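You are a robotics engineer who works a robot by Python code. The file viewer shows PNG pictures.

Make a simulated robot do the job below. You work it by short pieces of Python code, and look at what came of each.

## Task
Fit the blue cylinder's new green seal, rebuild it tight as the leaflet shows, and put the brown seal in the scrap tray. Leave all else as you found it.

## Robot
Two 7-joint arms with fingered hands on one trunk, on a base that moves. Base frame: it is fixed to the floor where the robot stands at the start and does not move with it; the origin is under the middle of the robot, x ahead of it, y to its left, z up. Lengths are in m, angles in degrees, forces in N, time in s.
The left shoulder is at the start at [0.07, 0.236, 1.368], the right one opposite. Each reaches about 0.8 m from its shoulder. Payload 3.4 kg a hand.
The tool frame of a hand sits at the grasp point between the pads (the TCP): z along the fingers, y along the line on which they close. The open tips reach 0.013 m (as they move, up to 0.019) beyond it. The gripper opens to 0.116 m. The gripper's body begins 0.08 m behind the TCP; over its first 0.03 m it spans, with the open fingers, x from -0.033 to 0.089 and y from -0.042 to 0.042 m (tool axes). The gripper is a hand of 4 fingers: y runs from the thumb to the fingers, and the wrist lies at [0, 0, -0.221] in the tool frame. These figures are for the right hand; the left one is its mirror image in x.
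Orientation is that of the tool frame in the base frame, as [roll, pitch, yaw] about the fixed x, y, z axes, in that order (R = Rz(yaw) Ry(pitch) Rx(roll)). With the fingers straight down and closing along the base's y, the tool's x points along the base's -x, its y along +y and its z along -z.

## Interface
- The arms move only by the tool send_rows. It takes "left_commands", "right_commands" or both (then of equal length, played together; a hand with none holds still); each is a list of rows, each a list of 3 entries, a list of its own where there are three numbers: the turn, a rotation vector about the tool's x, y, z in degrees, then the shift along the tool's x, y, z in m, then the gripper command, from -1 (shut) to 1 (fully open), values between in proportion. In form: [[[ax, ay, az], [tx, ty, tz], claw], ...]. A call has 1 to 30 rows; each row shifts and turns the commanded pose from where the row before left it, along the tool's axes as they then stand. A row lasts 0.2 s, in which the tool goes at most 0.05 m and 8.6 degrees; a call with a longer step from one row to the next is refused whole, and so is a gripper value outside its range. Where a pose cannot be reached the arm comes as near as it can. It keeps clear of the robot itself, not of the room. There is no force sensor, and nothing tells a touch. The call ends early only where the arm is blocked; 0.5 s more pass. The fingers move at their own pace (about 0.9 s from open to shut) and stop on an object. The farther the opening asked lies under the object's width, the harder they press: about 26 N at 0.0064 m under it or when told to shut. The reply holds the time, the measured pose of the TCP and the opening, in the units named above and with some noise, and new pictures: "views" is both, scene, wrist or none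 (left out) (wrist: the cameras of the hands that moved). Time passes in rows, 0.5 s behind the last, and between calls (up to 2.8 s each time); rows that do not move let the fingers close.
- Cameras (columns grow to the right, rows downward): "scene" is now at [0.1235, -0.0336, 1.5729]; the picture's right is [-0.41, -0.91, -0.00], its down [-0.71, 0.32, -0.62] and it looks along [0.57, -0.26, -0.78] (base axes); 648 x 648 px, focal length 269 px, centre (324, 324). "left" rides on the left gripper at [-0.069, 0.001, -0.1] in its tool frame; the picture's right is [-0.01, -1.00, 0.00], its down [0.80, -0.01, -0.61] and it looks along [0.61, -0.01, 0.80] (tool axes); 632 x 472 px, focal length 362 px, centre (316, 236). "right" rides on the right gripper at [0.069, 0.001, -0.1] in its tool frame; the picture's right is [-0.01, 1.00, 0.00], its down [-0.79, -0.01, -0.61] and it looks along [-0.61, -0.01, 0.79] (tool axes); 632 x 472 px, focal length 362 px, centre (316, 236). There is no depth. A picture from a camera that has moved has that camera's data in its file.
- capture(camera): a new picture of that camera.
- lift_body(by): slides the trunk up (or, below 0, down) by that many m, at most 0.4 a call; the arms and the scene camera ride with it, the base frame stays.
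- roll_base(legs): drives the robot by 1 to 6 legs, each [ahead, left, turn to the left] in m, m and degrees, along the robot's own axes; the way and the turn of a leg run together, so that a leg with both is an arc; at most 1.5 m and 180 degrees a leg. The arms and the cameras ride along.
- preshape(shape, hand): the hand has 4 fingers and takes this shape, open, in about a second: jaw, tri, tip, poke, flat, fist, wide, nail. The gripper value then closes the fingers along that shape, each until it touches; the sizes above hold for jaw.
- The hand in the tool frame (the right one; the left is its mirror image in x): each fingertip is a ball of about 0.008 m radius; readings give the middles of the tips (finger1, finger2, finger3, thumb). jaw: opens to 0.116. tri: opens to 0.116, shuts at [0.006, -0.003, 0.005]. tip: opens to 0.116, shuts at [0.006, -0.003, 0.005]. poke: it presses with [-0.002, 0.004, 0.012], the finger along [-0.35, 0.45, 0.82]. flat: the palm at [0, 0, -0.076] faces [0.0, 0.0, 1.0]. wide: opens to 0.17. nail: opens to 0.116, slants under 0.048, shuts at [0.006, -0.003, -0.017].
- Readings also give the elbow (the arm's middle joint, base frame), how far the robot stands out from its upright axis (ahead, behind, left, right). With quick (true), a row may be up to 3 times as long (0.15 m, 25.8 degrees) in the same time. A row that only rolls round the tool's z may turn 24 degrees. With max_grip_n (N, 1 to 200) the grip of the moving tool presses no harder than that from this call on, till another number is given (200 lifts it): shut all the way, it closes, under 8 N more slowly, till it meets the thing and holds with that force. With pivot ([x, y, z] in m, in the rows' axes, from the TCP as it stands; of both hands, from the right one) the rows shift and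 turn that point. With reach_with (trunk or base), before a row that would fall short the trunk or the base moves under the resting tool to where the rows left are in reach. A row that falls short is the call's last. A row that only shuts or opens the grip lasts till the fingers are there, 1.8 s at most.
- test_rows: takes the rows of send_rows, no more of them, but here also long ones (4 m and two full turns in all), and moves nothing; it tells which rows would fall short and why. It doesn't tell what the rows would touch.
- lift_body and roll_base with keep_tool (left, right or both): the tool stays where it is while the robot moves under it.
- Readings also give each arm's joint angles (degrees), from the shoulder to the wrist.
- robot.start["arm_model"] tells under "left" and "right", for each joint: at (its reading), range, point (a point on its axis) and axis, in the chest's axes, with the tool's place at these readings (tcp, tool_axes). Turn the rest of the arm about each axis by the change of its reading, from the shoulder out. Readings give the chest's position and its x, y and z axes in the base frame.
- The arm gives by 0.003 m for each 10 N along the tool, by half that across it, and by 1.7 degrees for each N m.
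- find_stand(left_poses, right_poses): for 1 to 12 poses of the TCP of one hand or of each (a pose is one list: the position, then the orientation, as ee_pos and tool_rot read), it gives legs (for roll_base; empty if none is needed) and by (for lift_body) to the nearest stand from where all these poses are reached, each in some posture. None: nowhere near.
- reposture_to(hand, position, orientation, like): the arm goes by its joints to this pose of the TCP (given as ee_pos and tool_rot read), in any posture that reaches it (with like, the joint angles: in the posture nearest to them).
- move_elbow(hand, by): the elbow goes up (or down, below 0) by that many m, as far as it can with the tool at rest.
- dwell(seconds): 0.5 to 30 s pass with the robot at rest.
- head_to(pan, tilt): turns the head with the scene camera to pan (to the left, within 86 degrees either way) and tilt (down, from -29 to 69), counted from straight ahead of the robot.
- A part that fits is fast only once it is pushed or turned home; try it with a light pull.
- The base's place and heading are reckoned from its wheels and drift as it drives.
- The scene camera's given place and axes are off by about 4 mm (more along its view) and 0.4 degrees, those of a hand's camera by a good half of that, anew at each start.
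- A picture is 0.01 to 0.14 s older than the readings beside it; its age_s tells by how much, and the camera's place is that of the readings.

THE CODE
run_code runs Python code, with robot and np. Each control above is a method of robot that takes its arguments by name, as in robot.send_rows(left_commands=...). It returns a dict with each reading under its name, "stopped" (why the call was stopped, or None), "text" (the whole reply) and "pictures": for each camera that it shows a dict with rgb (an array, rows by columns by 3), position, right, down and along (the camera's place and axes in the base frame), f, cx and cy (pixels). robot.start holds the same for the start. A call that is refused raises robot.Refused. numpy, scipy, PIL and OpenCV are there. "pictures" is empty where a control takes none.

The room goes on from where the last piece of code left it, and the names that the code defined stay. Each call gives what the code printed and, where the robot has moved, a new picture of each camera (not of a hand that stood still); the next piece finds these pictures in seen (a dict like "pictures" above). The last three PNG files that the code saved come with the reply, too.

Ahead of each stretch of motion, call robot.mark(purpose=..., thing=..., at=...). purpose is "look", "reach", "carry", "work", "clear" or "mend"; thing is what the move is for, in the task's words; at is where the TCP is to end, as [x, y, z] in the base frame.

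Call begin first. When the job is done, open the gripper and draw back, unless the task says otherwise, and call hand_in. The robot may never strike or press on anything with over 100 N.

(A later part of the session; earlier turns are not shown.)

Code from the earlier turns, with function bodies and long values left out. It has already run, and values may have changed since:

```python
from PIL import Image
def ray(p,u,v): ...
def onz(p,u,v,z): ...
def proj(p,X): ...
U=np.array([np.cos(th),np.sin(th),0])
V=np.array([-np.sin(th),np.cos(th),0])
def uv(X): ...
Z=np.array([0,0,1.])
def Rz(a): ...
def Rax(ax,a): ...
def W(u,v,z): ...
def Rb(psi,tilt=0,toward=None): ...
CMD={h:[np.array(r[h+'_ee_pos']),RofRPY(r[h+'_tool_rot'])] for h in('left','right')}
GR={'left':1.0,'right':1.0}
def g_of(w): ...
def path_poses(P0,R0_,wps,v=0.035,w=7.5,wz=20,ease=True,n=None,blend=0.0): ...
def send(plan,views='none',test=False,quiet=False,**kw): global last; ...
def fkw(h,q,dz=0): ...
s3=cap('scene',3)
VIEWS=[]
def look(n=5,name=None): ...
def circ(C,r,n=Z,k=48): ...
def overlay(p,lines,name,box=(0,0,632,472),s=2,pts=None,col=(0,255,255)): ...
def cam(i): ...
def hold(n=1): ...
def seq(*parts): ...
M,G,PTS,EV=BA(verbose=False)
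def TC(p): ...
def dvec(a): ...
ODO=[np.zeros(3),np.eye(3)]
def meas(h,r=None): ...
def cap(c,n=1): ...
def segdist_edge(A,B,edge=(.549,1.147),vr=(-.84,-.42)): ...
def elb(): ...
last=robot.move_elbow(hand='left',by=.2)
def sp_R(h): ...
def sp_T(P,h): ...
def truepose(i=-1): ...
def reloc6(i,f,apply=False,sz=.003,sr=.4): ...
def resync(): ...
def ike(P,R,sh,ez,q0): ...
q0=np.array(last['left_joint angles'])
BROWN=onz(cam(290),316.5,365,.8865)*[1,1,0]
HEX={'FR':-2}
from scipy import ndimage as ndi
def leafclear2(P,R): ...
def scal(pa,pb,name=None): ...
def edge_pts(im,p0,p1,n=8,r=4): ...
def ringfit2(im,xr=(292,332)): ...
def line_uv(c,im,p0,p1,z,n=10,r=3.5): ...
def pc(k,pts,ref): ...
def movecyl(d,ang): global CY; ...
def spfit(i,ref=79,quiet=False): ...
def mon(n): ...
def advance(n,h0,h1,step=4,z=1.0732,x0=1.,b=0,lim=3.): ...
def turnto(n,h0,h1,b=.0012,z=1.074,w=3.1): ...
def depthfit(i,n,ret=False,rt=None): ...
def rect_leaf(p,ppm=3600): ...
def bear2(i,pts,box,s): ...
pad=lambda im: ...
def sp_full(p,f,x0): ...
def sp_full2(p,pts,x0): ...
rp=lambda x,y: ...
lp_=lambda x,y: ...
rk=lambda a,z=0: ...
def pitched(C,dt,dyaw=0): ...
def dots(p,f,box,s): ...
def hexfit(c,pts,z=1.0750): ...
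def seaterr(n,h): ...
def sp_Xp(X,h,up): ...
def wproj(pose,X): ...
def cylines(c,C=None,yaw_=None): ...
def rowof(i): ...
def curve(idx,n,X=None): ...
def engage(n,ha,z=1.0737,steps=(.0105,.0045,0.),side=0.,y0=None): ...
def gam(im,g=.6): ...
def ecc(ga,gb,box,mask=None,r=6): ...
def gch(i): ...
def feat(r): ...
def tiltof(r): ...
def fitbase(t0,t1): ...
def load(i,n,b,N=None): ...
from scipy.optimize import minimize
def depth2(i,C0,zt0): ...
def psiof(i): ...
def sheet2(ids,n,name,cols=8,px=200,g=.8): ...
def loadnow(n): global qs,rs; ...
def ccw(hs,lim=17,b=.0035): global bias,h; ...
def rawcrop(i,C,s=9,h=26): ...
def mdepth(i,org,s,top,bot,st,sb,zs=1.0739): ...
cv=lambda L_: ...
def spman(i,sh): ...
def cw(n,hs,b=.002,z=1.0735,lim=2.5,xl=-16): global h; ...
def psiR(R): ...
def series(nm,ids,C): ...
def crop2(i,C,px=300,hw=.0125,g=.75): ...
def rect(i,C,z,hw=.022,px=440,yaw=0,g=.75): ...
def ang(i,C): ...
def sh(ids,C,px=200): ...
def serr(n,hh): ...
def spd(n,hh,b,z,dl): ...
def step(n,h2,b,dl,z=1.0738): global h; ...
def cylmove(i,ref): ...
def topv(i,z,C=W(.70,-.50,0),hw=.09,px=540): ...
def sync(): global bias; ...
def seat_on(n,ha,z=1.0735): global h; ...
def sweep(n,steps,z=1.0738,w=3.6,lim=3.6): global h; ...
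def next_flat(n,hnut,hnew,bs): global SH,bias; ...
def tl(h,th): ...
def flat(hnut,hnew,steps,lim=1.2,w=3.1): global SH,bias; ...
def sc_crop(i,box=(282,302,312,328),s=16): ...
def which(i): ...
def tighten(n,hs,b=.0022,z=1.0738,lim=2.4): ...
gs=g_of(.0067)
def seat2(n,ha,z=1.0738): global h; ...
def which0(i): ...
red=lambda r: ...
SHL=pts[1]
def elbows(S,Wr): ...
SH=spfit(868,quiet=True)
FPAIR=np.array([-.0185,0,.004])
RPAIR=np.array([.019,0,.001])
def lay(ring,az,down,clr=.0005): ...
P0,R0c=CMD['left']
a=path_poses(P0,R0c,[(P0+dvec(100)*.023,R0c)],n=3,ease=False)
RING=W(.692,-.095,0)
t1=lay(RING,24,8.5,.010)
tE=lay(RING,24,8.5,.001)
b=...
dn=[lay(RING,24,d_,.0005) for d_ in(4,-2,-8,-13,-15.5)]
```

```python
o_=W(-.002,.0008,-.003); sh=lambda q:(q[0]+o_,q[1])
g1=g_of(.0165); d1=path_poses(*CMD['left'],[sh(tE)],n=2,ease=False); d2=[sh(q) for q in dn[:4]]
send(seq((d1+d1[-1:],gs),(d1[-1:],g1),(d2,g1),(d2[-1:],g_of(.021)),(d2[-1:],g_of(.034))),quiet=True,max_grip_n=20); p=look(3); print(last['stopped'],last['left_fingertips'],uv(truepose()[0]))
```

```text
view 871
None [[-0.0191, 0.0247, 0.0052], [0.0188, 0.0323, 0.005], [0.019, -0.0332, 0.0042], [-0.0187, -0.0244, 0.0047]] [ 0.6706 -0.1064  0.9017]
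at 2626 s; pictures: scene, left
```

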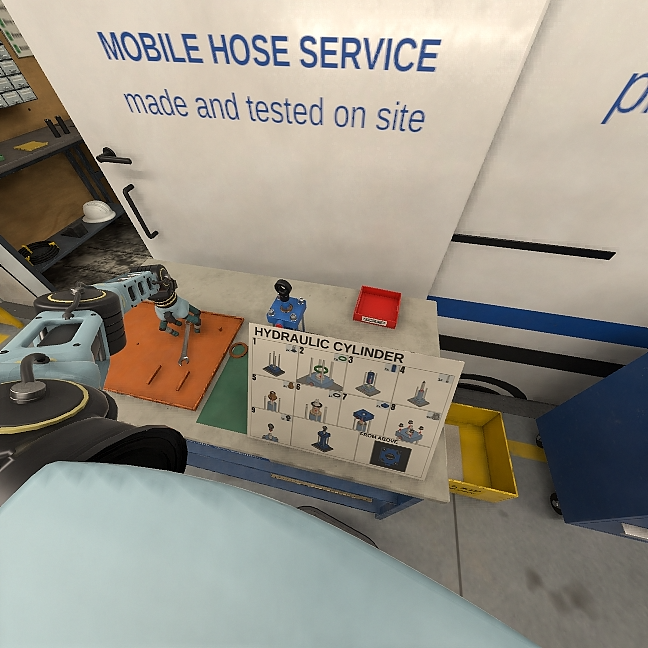

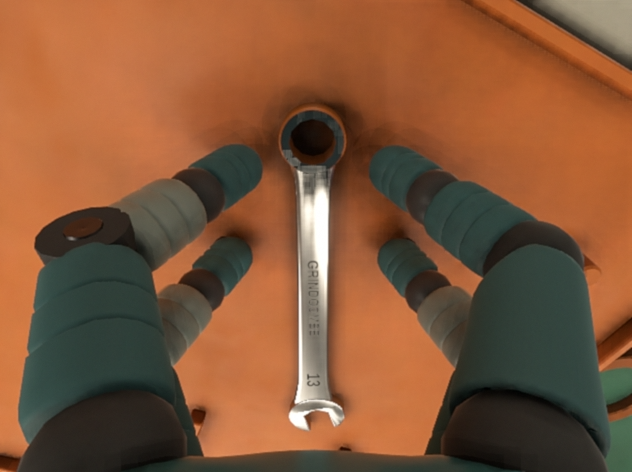

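```python
tc=TC(VIEWS[19])
def onx(px,x0): o,d=ray(tc,*px); return (o+d*(x0-o[0])/d[0])*1000
print([onx(q,-.019).round(1) for q in((876-632,205),(800-632,235),(640-632,262))],[onx(q,.019).round(1) for q in((888-632,298),(832-632,332))],np.array(VIEWS[19]['tips'])*1000)
print('spanner ring now',uv(onz(cam(871) if VIEWS[871].setdefault('load',0) is not None else None,313,137,.895)),'seat',uv(onz(cam(871),317,415,.8915)))
AX0=ODO[1]@np.r_[last['robot x, y, heading'][:2],0]+ODO[0]
def standT(ax,turn):
    Q=Rz(turn); return (lambda X:Q@(X-AX0)+ax),(lambda X:Q.T@(X-ax)+AX0),Q
def solve(P,R,ax,turn,ez,q0,dz=0):
    F,Fi,Q=standT(ax,turn); q,err,e=ike(Fi(P),Q.T@R,Z*dz,ez,q0); e=F(e); return q,err,e,segdist_edge(e,P-R[:,2]*.221)
NR=np.array([.019,0,-.012])
q0=np.array(last['left_joint angles'])
for ax,turn in((W(.113,-.654,0),-22),(W(.10,-.70,0),-22),(W(.10,-.76,0),-22),(W(.10,-.70,0),-32)):
    print('stand',uv(ax)[:2],turn,'shoulder',uv(standT(ax,turn)[0](SHL)).round(3))
    R=Rb(-30); P=W(.6214,-.315,.884)-R@NR
    for ez in(1.25,1.35): q,err,e,cl=solve(P,R,ax,turn,ez,q0); print('  pick',q.round().astype(int),round(err,1),uv(e).round(2),round(cl,3))
    for tl_ in(25,32,40,48):
        R=Rb(-15,tl_,-15); P=W(.866,-.688,.915)-R@NR; q,err,e,cl=solve(P,R,ax,turn,1.4,q0); print('  tray',tl_,q.round().astype(int),round(err,1),uv(e).round(2),round(cl,3),round(np.linalg.norm(P-R[:,2]*.221-standT(ax,turn)[0](SHL)),3))
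```

```text
[array([-19. ,  18.6, -18.4]), array([-19. ,  34.2, -31.7]), array([-19. ,  64.9, -41.5])] [array([ 19. ,  19.2, -16.1]), array([ 19. ,  34.2, -30. ])] [[-19.5  20.5 -17. ]
 [ 19.1  19.6 -17.6]
 [ 19.8 -19.2 -17.6]
 [-18.7 -18.7 -16.8]]
code27:12: RuntimeWarning: divide by zero encountered in divide
  P,R=pert(p,e); out=[(e[:3]-G[:3])/st,(e[3:]-G[3:])/np.radians(sr)]
scipy/optimize/_numdiff.py:686: RuntimeWarning: invalid value encountered in subtract
  df = [f_eval - f0 for f_eval in f_evals]
Traceback (most recent call last):
  File "code697", line 4, in <module>
    print('spanner ring now',uv(onz(cam(871) if VIEWS[871].setdefault('load',0) is not None else None,313,137,.895)),'seat',uv(onz(cam(871),317,415,.8915)))
                                    ~~~^^^^^
  File "code27", line 40, in cam
    else: e=least_squares(lambda e:pose_res(p,e,G,.0005*p.get('load',1),.12*p.get('load',1)),np.zeros(6),x_scale=1e-3).x
            ~~~~~~~~~~~~~^^^^^^^^^^^^^^^^^^^^^^^^^^^^^^^^^^^^^^^^^^^^^^^^^^^^^^^^^^^^^^^^^^^^^^^^^^^^^^^^^^^^^^^^^^^^^
ValueError: Residuals are not finite in the initial point.
at 2626 s; pictures: none, as the robot has not moved
```

```python
VIEWS[871]['load']=20; c=cam(871); print('spanner ring now',uv(onz(c,313,137,.895)),'seat',uv(onz(c,317,415,.8915)))
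AX0=ODO[1]@np.r_[last['robot x, y, heading'][:2],0]+ODO[0]
def standT(ax,turn):
    Q=Rz(turn); return (lambda X:Q@(X-AX0)+ax),(lambda X:Q.T@(X-ax)+AX0),Q
def solve(P,R,ax,turn,ez,q0,dz=0):
    F,Fi,Q=standT(ax,turn); q,err,e=ike(Fi(P),Q.T@R,Z*dz,ez,q0); e=F(e); return q,err,e,segdist_edge(e,P-R[:,2]*.221)
NR=np.array([.019,0,-.012])
q0=np.array(last['left_joint angles'])
for ax,turn in((W(.113,-.654,0),-22),(W(.10,-.70,0),-22),(W(.10,-.76,0),-22),(W(.10,-.70,0),-32)):
    print('stand',uv(ax)[:2],turn,'shoulder',uv(standT(ax,turn)[0](SHL)).round(3))
    R=Rb(-30); P=W(.6214,-.315,.884)-R@NR
    for ez in(1.25,1.35): q,err,e,cl=solve(P,R,ax,turn,ez,q0); print('  pick',q.round().astype(int),round(err,1),uv(e).round(2),round(cl,3))
    for tl_ in(25,32,40,48):
        R=Rb(-15,tl_,-15); P=W(.866,-.688,.915)-R@NR; q,err,e,cl=solve(P,R,ax,turn,1.4,q0); print('  tray',tl_,q.round().astype(int),round(err,1),uv(e).round(2),round(cl,3),round(np.linalg.norm(P-R[:,2]*.221-standT(ax,turn)[0](SHL)),3))
```

```text
spanner ring now [ 0.6952 -0.0949  0.895 ] seat [ 0.56   -0.1572  0.8915]
stand [ 0.113 -0.654] -22 shoulder [ 0.308 -0.494  1.363]
  pick [  93   93 -147   87  -86   36  -94] 0.1 [ 0.46 -0.27  1.34] 0.118
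  pick [-28  93 -31  87 -79  31 -95] 0.0 [ 0.48 -0.28  1.35] 0.118
  tray 25 [  77   22 -147   29  -47   28  -67] 3.8 [ 0.56 -0.56  1.28] 0.114 0.577
  tray 32 [  81   26 -147   42  -75   19  -41] 1.7 [ 0.57 -0.55  1.3 ] 0.122 0.561
  tray 40 [  82   29 -147   51 -123   16    5] 1.2 [ 0.57 -0.53  1.3 ] 0.118 0.546
  tray 48 [  81   30 -147   56 -158   23   38] 1.2 [ 0.57 -0.53  1.3 ] 0.106 0.536
stand [ 0.1 -0.7] -22 shoulder [ 0.295 -0.54   1.363]
  pick [  89   91 -147   77  -70   35 -110] 0.1 [ 0.46 -0.32  1.34] 0.104
  pick [ -53   95  -11   77  -59   30 -114] 0.0 [ 0.47 -0.33  1.35] 0.103
  tray 25 [  77   27 -147   30  -42   27  -76] 3.6 [ 0.55 -0.58  1.28] 0.112 0.576
  tray 32 [  81   32 -147   43  -68   16  -52] 1.6 [ 0.56 -0.57  1.3 ] 0.119 0.56
  tray 40 [  82   35 -147   52 -125   13    4] 1.1 [ 0.56 -0.55  1.31] 0.113 0.545
  tray 48 [  81   36 -147   57 -166   20   43] 1.1 [ 0.56 -0.54  1.3 ] 0.101 0.535
stand [ 0.1  -0.76] -22 shoulder [ 0.295 -0.6    1.363]
  pick [ -41   61   21   65 -102   60 -123] 0.0 [ 0.38 -0.36  1.25] 0.081
  pick [  81   89 -147   65  -47   34 -132] 0.1 [ 0.46 -0.39  1.33] 0.085
  tray 25 [  80   36 -147   38  -42   23  -81] 2.1 [ 0.56 -0.6   1.3 ] 0.125 0.566
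  tray 32 [  83   40 -147   49  -68   13  -57] 1.2 [ 0.56 -0.59  1.31] 0.126 0.549
  tray 40 [  83   43 -147   57 -140   10   13] 0.9 [ 0.56 -0.57  1.31] 0.117 0.535
  tray 48 [  82   45 -147   61 -181   18   52] 0.9 [ 0.56 -0.56  1.31] 0.103 0.526
stand [ 0.1 -0.7] -32 shoulder [ 0.32  -0.577  1.363]
  pick [  92  110 -147   78  -75   36 -114] 2.4 [ 0.45 -0.34  1.34] 0.099
  pick [  76  102 -141   77  -59   30 -121] 0.0 [ 0.48 -0.35  1.35] 0.098
  tray 25 [  84   47 -147   50  -61   20  -61] 1.0 [ 0.59 -0.58  1.32] 0.15 0.547
  tray 32 [  86   51 -147   59  -98   14  -26] 0.7 [ 0.59 -0.56  1.32] 0.145 0.531
  tray 40 [  86   53 -147   65 -150   16   24] 0.7 [ 0.59 -0.55  1.32] 0.133 0.518
  tray 48 [  84   54 -147   69 -177   25   50] 0.7 [ 0.59 -0.54  1.32] 0.118 0.509
at 2626 s; pictures: none, as the robot has not moved
```

```python
resync(); P,R=CMD['left']; RP=Rb(-30); PIN=BROWN*[1,1,0]+dvec(240)*.024; print(uv(BROWN))
hov=(PIN+Z*.975-RP@NR+V*.012,RP); print(uv(hov[0]))
poses=path_poses(P,R,[(P+Z*.03-U*.003,R),(W(.655,-.20,.975),Rb(-3)),hov],v=.035,w=7.5,blend=.9)
tt=send(seq((poses,g_of(.05))),test=True)
if 'every row' in tt['text']:
    robot.mark(purpose='reach',thing='brown seal',at=[float(x) for x in PIN+Z*.884-RP@NR])
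    gl=[g_of(.038)]*2+list(np.linspace(g_of(.05),1,len(poses)-2))
    send({'left':(poses,gl)}); elb(); p=look(8); p['load']=20; print(len(poses))
```

```text
resync [ 2.3 -1.5  7. ] [0.11 0.09 0.19]
[ 0.6334 -0.2944  0.    ]
[ 0.6379 -0.3126  0.963 ]
every row is in reach
left fingertips at the last pose, as now bent (base frame): [[0.583, -0.438, 0.956], [0.56, -0.407, 0.956], [0.517, -0.454, 0.956], [0.55, -0.475, 0.956]]
left uvz [ 0.6379 -0.3134  0.9602] err mm [ 0.  -0.8 -2.8] rot err [ 0.15 -0.28 -0.07] w 0.1161 q [55.7, 73.3, -79.9, 87.9, -99.5, 66.7, -91.9] chest z 1.3618 
elbow [ 0.379 -0.207  1.306] wrist [ 0.637 -0.314  1.181] forearm-leaflet 0.14
view 872
10
at 2628 s; pictures: scene, left
```

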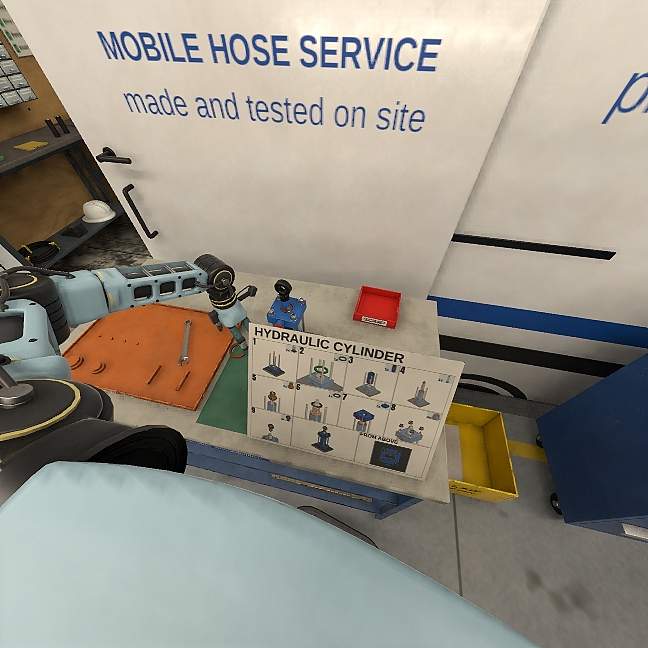

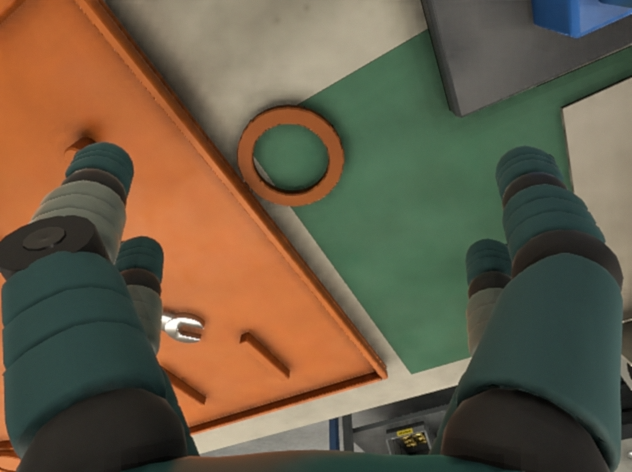

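```python
rp=cap('right',2); Image.fromarray(np.clip(rp['rgb'],0,255).astype(np.uint8)).save('ag1.png')
print(uv(meas('right')[0]),uv(rp['position']),uv(rp['along']).round(2))
Image.fromarray(np.hstack([np.clip(robot.start['pictures']['scene']['rgb'],0,255).astype(np.uint8),np.clip(s3['rgb'],0,255).astype(np.uint8)])).save('ag2.png')
```

```text
[ 0.3877 -1.2108  1.276 ] [ 0.3224 -1.2341  1.375 ] [ 0.57  0.2  -0.8 ]
at 2628 s; pictures: ag1.png, ag2.png
```

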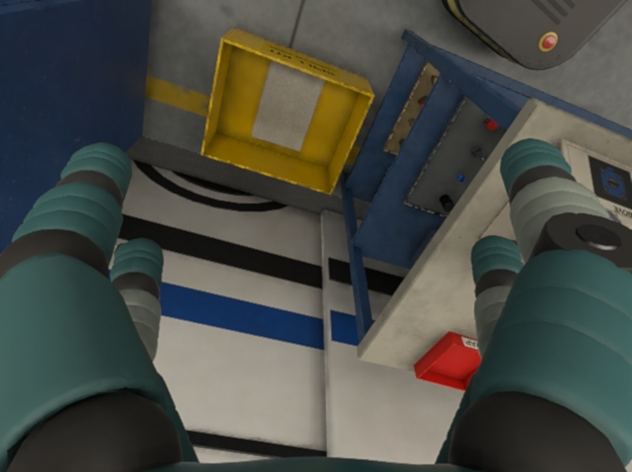

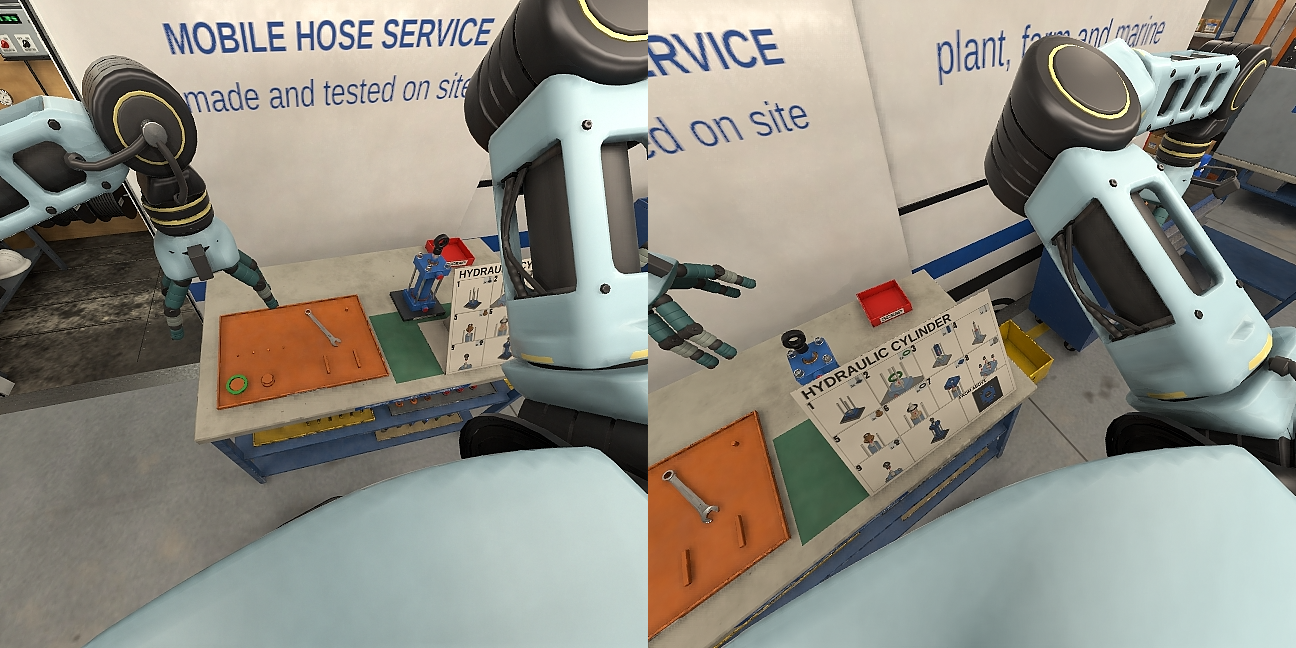

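```python
c=cam(872); print(uv(c['P']),uv(truepose()[0]))
def ringc(i,guess,z=.8868):
    c=cam(i); im=np.asarray(VIEWS[i]['rgb'],float); g=im[...,0]-im[...,1]; an=np.radians(np.arange(0,360,6)); E=np.outer(np.cos(an),U)+np.outer(np.sin(an),V)
    smp=lambda X:ndi.map_coordinates(g,(proj(c,X)[:,::-1]-.5).T,order=1)
    def sc(x): C=W(x[0]/1e3,x[1]/1e3,z); return -(np.mean(smp(C+E*.0213)-smp(C+E*.0195))+np.mean(smp(C+E*.0266)-smp(C+E*.0284)))
    g0=uv(guess)[:2]*1000; x0=min(([g0[0]+a,g0[1]+b] for a in np.arange(-14,14.1,1) for b in np.arange(-14,14.1,1)),key=sc); x=minimize(sc,x0,method='Nelder-Mead').x; return W(x[0]/1e3,x[1]/1e3,0),c
BC,c=ringc(872,BROWN); print('seal',uv(BC))
LM={'plate':((460,114),.881),'mat':((411,373),.8815),'tray':((385,376),.8945),'foot':((562,108),.884)}
for k,(q,z) in LM.items(): PTS['b_'+k]=onz(c,*q,z); print(k,uv(PTS['b_'+k]))
PTS['b_seal']=BC+Z*.8868
overlay(VIEWS[872],[proj(c,circ(BC+Z*.8868,r_)) for r_ in(.0204,.0275)],'ag3.png',(210,80,370,230),6)
robot.mark(purpose='reach',thing='brown seal (stand from which the scrap tray is in reach too)',at=[float(x) for x in CMD['left'][0]])
last=robot.roll_base(legs=[[.008,-.067,-27]],keep_tool='left'); print(last['stopped'],last['robot x, y, heading'],uv(ODO[1]@np.r_[last['robot x, y, heading'][:2],0]+ODO[0])); elb(); print(last['left_joint angles'],uv(meas('left')[0]))
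p=look(8); p['load']=20
```

```text
[ 0.6382 -0.3126  0.9602] [ 0.6383 -0.3123  0.9601]
seal [ 0.6334 -0.2949  0.    ]
plate [ 0.6121 -0.3791  0.881 ]
mat [ 0.4117 -0.2785  0.8815]
tray [ 0.4388 -0.2637  0.8945]
foot [ 0.5925 -0.4217  0.884 ]
None [-0.0688, -0.7194, -52.5] [ 0.0903 -0.7157  0.    ]
elbow [ 0.429 -0.343  1.401] wrist [ 0.64  -0.32   1.183] forearm-leaflet 0.132
[49.9, 109.4, -104.1, 83.8, -63.1, 41.4, -120.5] [ 0.6408 -0.3209  0.9617]
view 873
at 2633 s; pictures: scene, right, left, ag3.png
```

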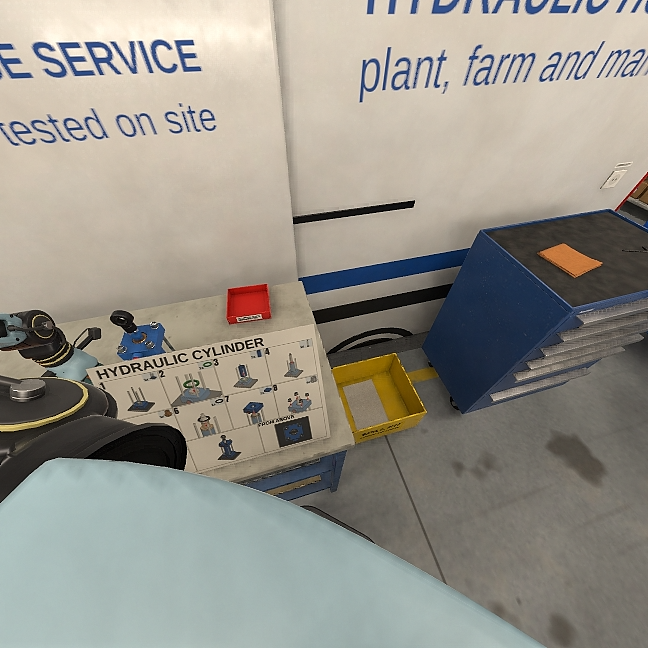

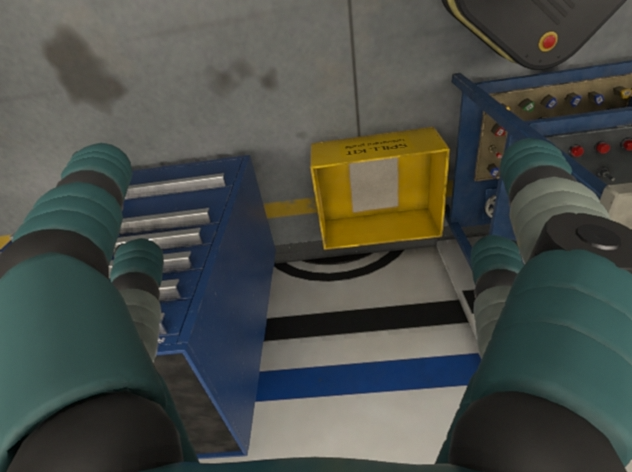

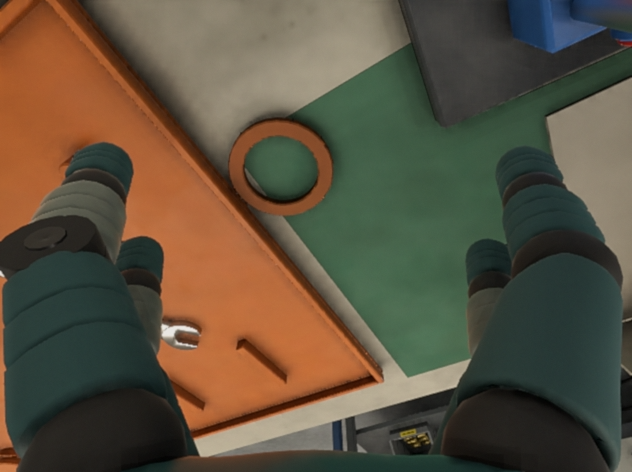

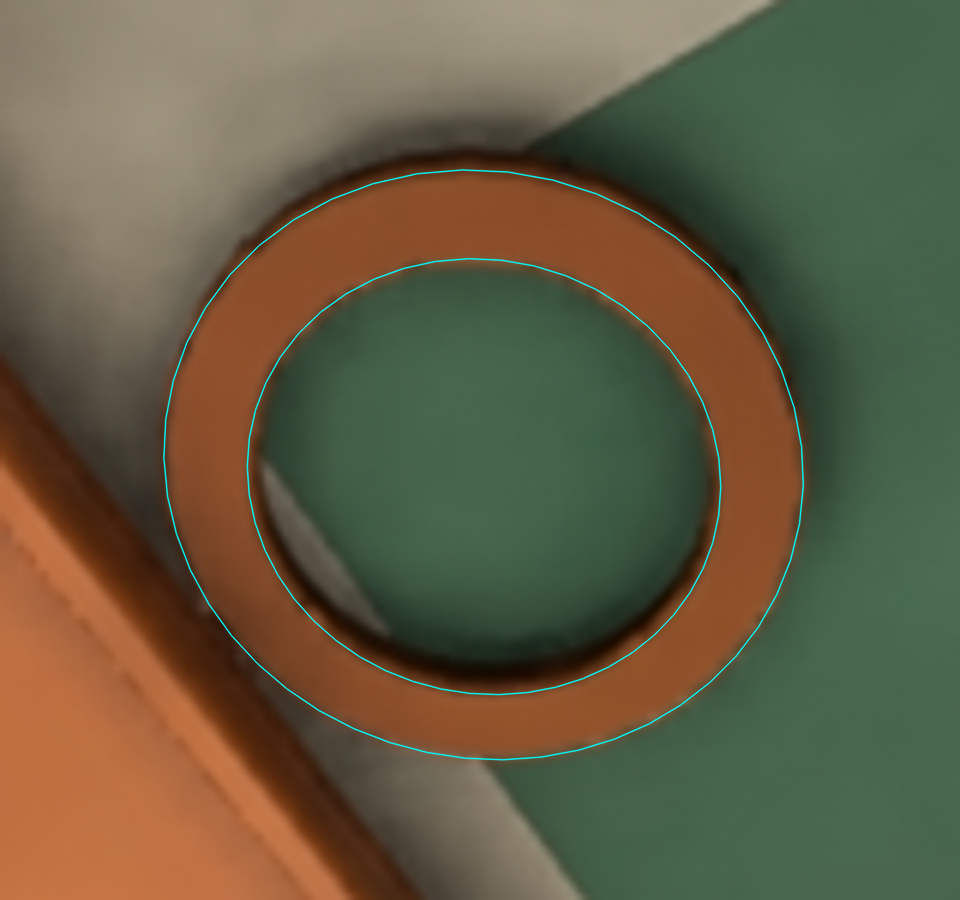

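```python
B2,c=ringc(873,BC); print('seal by odometry',uv(B2)); qs_=proj(c,B2+Z*.8868)
f={'b_plate':(442,124,1.),'b_mat':(408,377,.8),'b_tray':(383,380,.8),'b_foot':(546,115,1.),'b_seal':(qs_[0],qs_[1],.2)}
f={k:np.array(v) for k,v in f.items()}
_=reloc6(873,f,apply=False,sz=.001,sr=.1)
```

```text
seal by odometry [ 0.6339 -0.296   0.    ]
shift mm [-1.2  1.4 -0.4] rot [-0.04 -0.1  -0.13] res [ 3.2 -1.   0.5 -1.3 -1.1 -0.6 -1.1  0.3 -0.3  0.4 -0.4 -0.4 -1.  -0.
  0.1 -0.3]
true [ 0.6405 -0.3202  0.9608] cmd [ 0.6379 -0.3126  0.963 ] rot vs cmd [-0.25 -0.26 -1.2 ]
at 2633 s; pictures: none, as the robot has not moved
```

```python
CMD['right']=list(meas('right')); resync(); SHL=fkw('left',np.array(last['left_joint angles']))[2][1]; AX0=ODO[1]@np.r_[last['robot x, y, heading'][:2],0]+ODO[0]; print(uv(SHL))
NB2=np.array([.019,0,-.017])
def pinch_pose(C,zball,psi=-30): R=Rb(psi); return (C*[1,1,0]+dvec(psi+270)*.024+Z*zball-R@NB2,R)
t=pinch_pose(B2,.8815+.008+.012); print(uv(t[0]))
robot.mark(purpose='reach',thing='brown seal',at=[float(x) for x in pinch_pose(B2,.8895)[0]])
last=robot.preshape(shape='nail',hand='left'); GR['left']=1.0
gn=g_of(.018); poses=path_poses(*CMD['left'],[(t[0]+Z*.04,t[1]),t],n=8,blend=.5)
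gl=list(np.linspace(1,gn,4)[1:])+[gn]*5
send({'left':(poses,gl)},max_grip_n=5); elb(); p=look(8); i=len(VIEWS)-1; p['load']=20; print(last['left_fingertips'])
B3,c=ringc(i,B2); print(uv(B3)); ft=np.array(p['tips']); mid=c['P']+c['R']@((ft[1]+ft[2])/2); e=mid-B3; print('pinch: radial',round(e@dvec(240)*1000,1),'tangential',round(e@dvec(330)*1000,1),'z',round(mid[2],4))
overlay(p,[proj(c,circ(B3+Z*.8868,r_)) for r_ in(.0204,.0275)],'ag4.png',(150,160,450,390),4)
```

```text
resync [ 3.8 -8.9 -1.8] [-0.21 -0.17 -1.07]
[ 0.2969 -0.5773  1.3653]
[ 0.6384 -0.3263  0.8845]
left uvz [ 0.6381 -0.3266  0.8841] err mm [-0.3 -0.4 -0.4] rot err [ 0.07 -0.07 -0.17] w 0.0187 q [48.5, 95.7, -114.8, 73.4, -51.4, 31.0, -125.5] chest z 1.3656 
elbow [ 0.466 -0.367  1.357] wrist [ 0.638 -0.327  1.105] forearm-leaflet 0.095
view 874
[[-0.0187, 0.0156, -0.0187], [0.0195, 0.0161, -0.0198], [0.0181, -0.0169, -0.0189], [-0.019, -0.0148, -0.0196]]
[ 0.6335 -0.2962  0.    ]
pinch: radial 25.1 tangential 0.6 z 0.904
at 2636 s; pictures: scene, left, ag4.png
```

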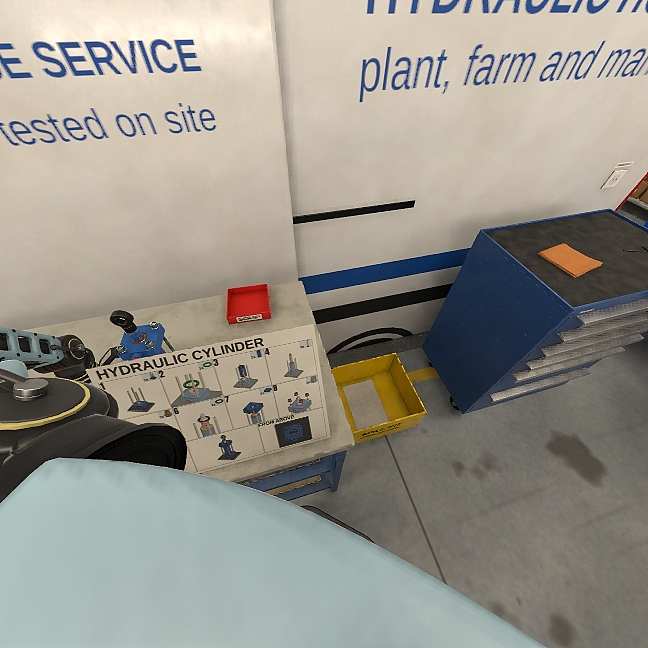

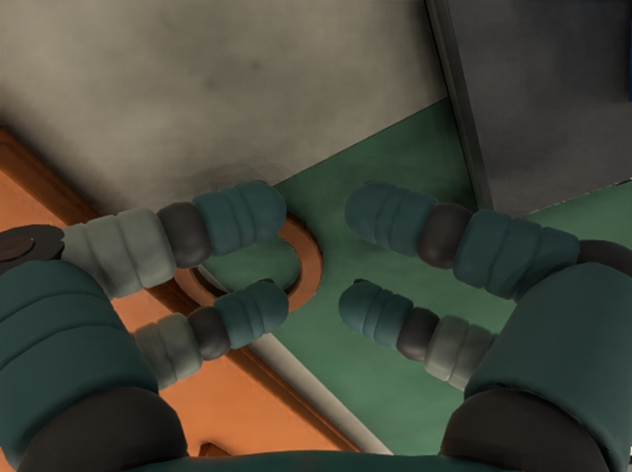

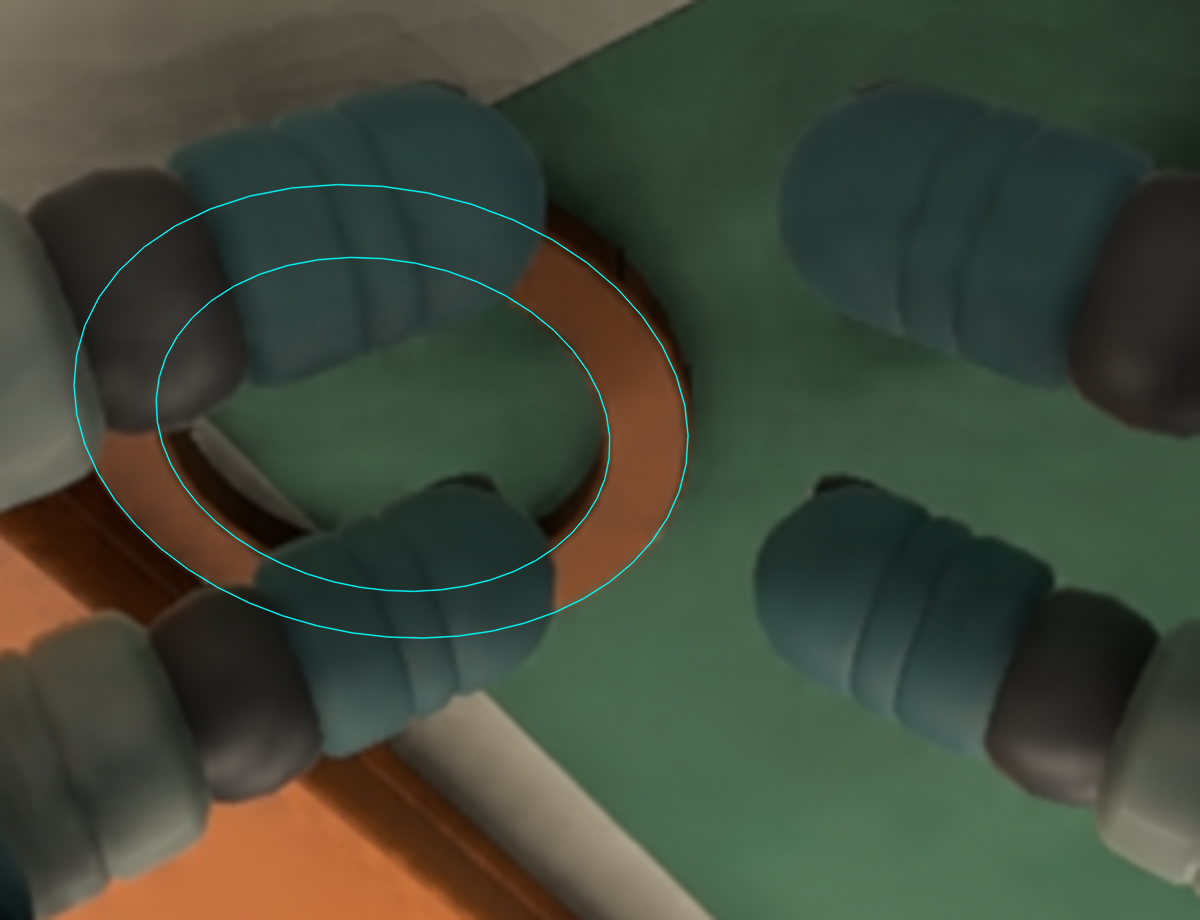

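```python
P,R=CMD['left']; Pd=P-dvec(240)*.001-Z*.0146
send(seq((path_poses(P,R,[(Pd,R)],n=3,ease=False),gn)),max_grip_n=5); p=look(3); i=len(VIEWS)-1; p['load']=20; ft=np.array(p['tips']); Pt,Rt=truepose(); print([uv(Pt+Rt@x).round(4).tolist() for x in ft],last['left_fingertips'])
zb=np.mean([(Pt+Rt@x)[2] for x in ft[1:3]])
if zb<.8915:
    send(seq((hold(1),-1.)),max_grip_n=5); print(last['left_fingertips']); p=look(3); j=len(VIEWS)-1
    Image.fromarray(np.hstack([gam(overlay(VIEWS[k],[],None,(170,170,430,390),3),.7) for k in(i,j)])).save('ag5.png')
```

```text
left uvz [ 0.6393 -0.3273  0.8705] err mm [ 0.4 -1.9  0.6] rot err [ 0.15 -0.14 -0.17] w 0.0184 q [47.7, 92.4, -116.9, 69.9, -45.7, 29.7, -129.4] chest z 1.3659 
view 875
[[0.6642, -0.3219, 0.8884], [0.6318, -0.3027, 0.8882], [0.6156, -0.3321, 0.8887], [0.6476, -0.3506, 0.8892]] [[-0.0189, 0.0166, -0.0173], [0.0188, 0.0169, -0.0171], [0.018, -0.0167, -0.0178], [-0.019, -0.0166, -0.0182]]
left uvz [ 0.6393 -0.327   0.8703] err mm [ 0.4 -1.6  0.4] rot err [ 0.15 -0.14 -0.17] w 0.0009 q [47.7, 92.4, -116.8, 69.9, -45.9, 29.7, -129.2] chest z 1.3658 
[[-0.0197, 0.0083, -0.0167], [0.0188, 0.0103, -0.0169], [0.0193, -0.0099, -0.0177], [-0.0186, -0.0079, -0.0171]]
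view 876
at 2638 s; pictures: scene, left, ag5.png
```

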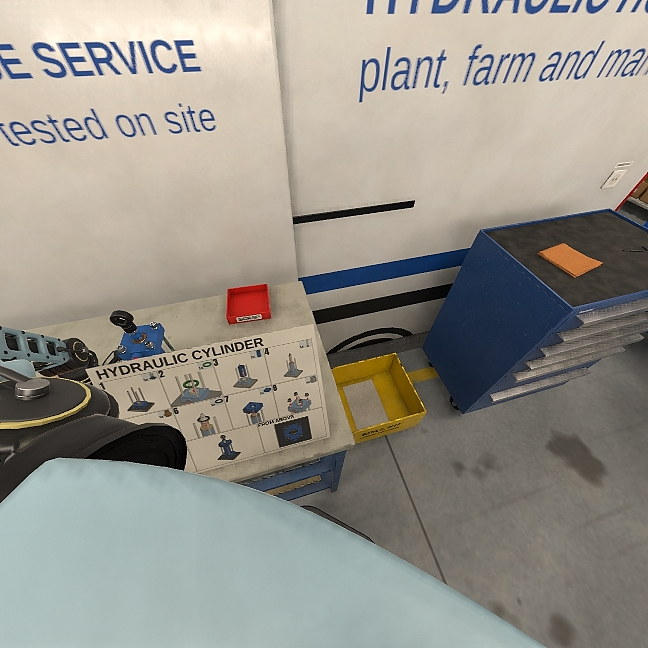

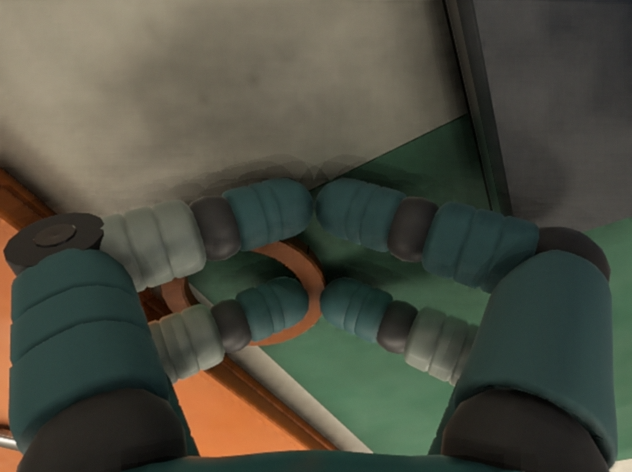

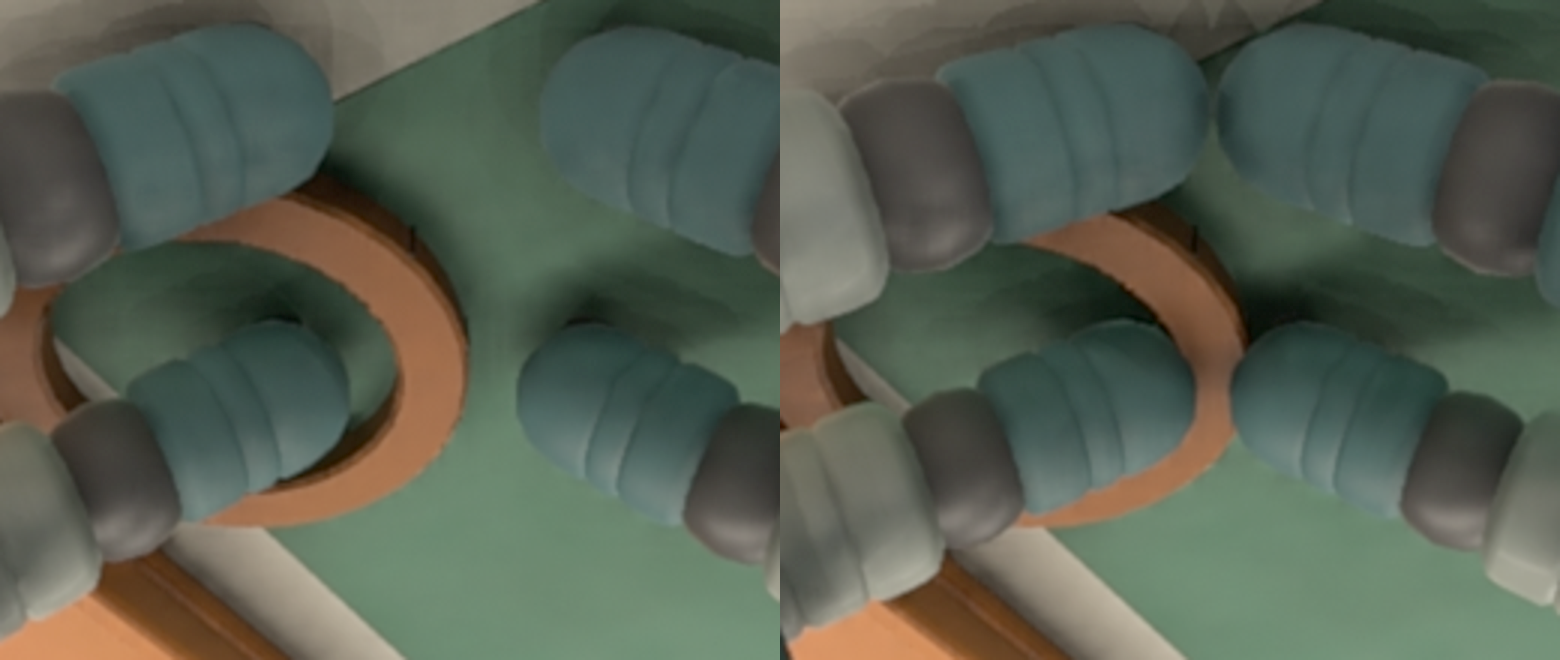

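```python
NS=np.array([.019,0,-.0117])   # the seal's rim in the tool frame
def cp(X,tilt,az,psi=None): R=Rb(az if psi is None else psi,tilt,az); return (X-R@NS,R)
P,R=CMD['left']; up=[(P+Z*.008*k,R) for k in(1,2,3)]
WP=[(P+Z*.05+V*.003,R),cp(W(.675,-.295,1.02),10,-15,-26),cp(W(.785,-.35,1.10),27,-12,-18),cp(W(.84,-.50,1.105),31,-12),cp(W(.858,-.66,1.04),30,-12),cp(W(.866,-.688,.965),28,-12)]
way=path_poses(*up[-1],WP,v=.034,w=6,blend=1.2); tF=cp(W(.868,-.688,.907),28,-12)
def boxd(X,lo,hi): x=np.array([uv(a) for a in np.atleast_2d(X)]); return np.linalg.norm(np.maximum(np.maximum(lo-x,x-hi),0),axis=1)
HP=np.vstack([[[sx,sy*y,z,r_] for sx in(-.019,.019) for sy in(-1,1) for y,z,r_ in((.01,-.017,.008),(.025,-.031,.009),(.04,-.036,.01),(.055,-.042,.012),(.03,-.08,.012))],[[x,y,z,.008] for x in(-.025,.025) for y in(-.034,.034) for z in(-.085,-.12)],[[-.069,0,-.1,.03],[0,0,-.15,.042],[0,0,-.19,.045],[0,0,-.221,.05]]])
q=np.array(last['left_joint angles'])
for k,(Pq,Rq) in enumerate(way+[tF]):
    X=HP[:,:3]@Rq.T+Pq; dc=min((boxd(X,np.array([.63,-.50,.88]),np.array([.72,-.41,1.078]))-HP[:,3]).min(),(boxd(X,np.array([.663,-.476,1.0]),np.array([.687,-.432,1.155]))-HP[:,3]).min())
    q,err,e=ike(Pq,Rq,np.zeros(3),1.33,q); wr_=Pq-Rq[:,2]*.221; fa=e+(wr_-e)*np.linspace(0,1,20)[:,None]
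    if k%2==0 or k>=len(way)-1: print(k,uv(Pq+Rq@NS).round(3),'hand-cyl',round(dc,3),'forearm-eye',round(boxd(fa,np.array([.663,-.476,1.0]),np.array([.687,-.432,1.155])).min(),3),'leaflet',round(segdist_edge(e,wr_),3),q.round().astype(int),round(err,1))
tt=send(seq((way+[tF],-1.)),test=True)
robot.mark(purpose='carry',thing='brown seal, to the scrap tray',at=[float(x) for x in tF[0]])
send(seq((up,-1.)),max_grip_n=5); print(last['left_fingertips']); p=look(3); j=len(VIEWS)-1
Image.fromarray(np.hstack([gam(overlay(VIEWS[k],[],None,(130,170,430,410),3),.7) for k in(876,j)])).save('ag6.png')
```

```text
0 [ 0.623 -0.314  0.92 ] hand-cyl 0.017 forearm-eye 0.111 leaflet 0.105 [ 100  110 -141   76  -82   48 -115] 0.0
2 [ 0.646 -0.305  0.971] hand-cyl 0.027 forearm-eye 0.126 leaflet 0.133 [ 100  118 -128   80  -88   56 -115] 0.0
4 [ 0.68  -0.301  1.02 ] hand-cyl 0.032 forearm-eye 0.152 leaflet 0.162 [ 101  120 -118   80  -90   61 -115] 0.0
6 [ 0.725 -0.32   1.057] hand-cyl 0.021 forearm-eye 0.161 leaflet 0.176 [ 103  118 -113   80  -91   60 -110] 0.0
8 [ 0.771 -0.346  1.089] hand-cyl 0.031 forearm-eye 0.165 leaflet 0.183 [ 106  115 -111   80  -93   57 -104] 0.0
10 [ 0.801 -0.395  1.101] hand-cyl 0.057 forearm-eye 0.153 leaflet 0.178 [ 110  110 -114   81  -97   56  -93] 0.0
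12 [ 0.824 -0.456  1.104] hand-cyl 0.073 forearm-eye 0.145 leaflet 0.172 [ 119  104 -124   83 -102   55  -80] 0.0
14 [ 0.841 -0.517  1.096] hand-cyl 0.084 forearm-eye 0.14 leaflet 0.173 [ 139   97 -147   83 -106   52  -68] 0.1
16 [ 0.849 -0.577  1.074] hand-cyl 0.103 forearm-eye 0.133 leaflet 0.166 [  32   83  -44   81 -110   51  -59] 0.0
18 [ 0.855 -0.635  1.048] hand-cyl 0.129 forearm-eye 0.14 leaflet 0.165 [  68   75  -85   76 -111   48  -50] 0.0
20 [ 0.862 -0.673  1.004] hand-cyl 0.151 forearm-eye 0.147 leaflet 0.16 [  80   63 -108   65 -104   39  -46] 0.0
22 [ 0.866 -0.688  0.965] hand-cyl 0.15 forearm-eye 0.16 leaflet 0.155 [  85   52 -130   54  -86   29  -49] 0.0
23 [ 0.868 -0.688  0.907] hand-cyl 0.136 forearm-eye 0.163 leaflet 0.118 [  77   38 -147   37  -48   20  -69] 0.8
every row is in reach
left fingertips at the last pose, as now bent (base frame): [[0.728, -0.866, 0.929], [0.698, -0.85, 0.912], [0.69, -0.868, 0.912], [0.722, -0.88, 0.929]]
left uvz [ 0.6391 -0.325   0.8927] err mm [ 0.3  0.3 -1.2] rot err [ 0.15 -0.14 -0.17] w 0.0 q [48.1, 97.4, -113.2, 74.7, -53.2, 31.8, -124.6] chest z 1.3653 
[[-0.0193, 0.0067, -0.0183], [0.019, 0.006, -0.0194], [0.0191, -0.0065, -0.0191], [-0.0189, -0.0058, -0.0176]]
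view 877
at 2639 s; pictures: scene, left, ag6.png
```

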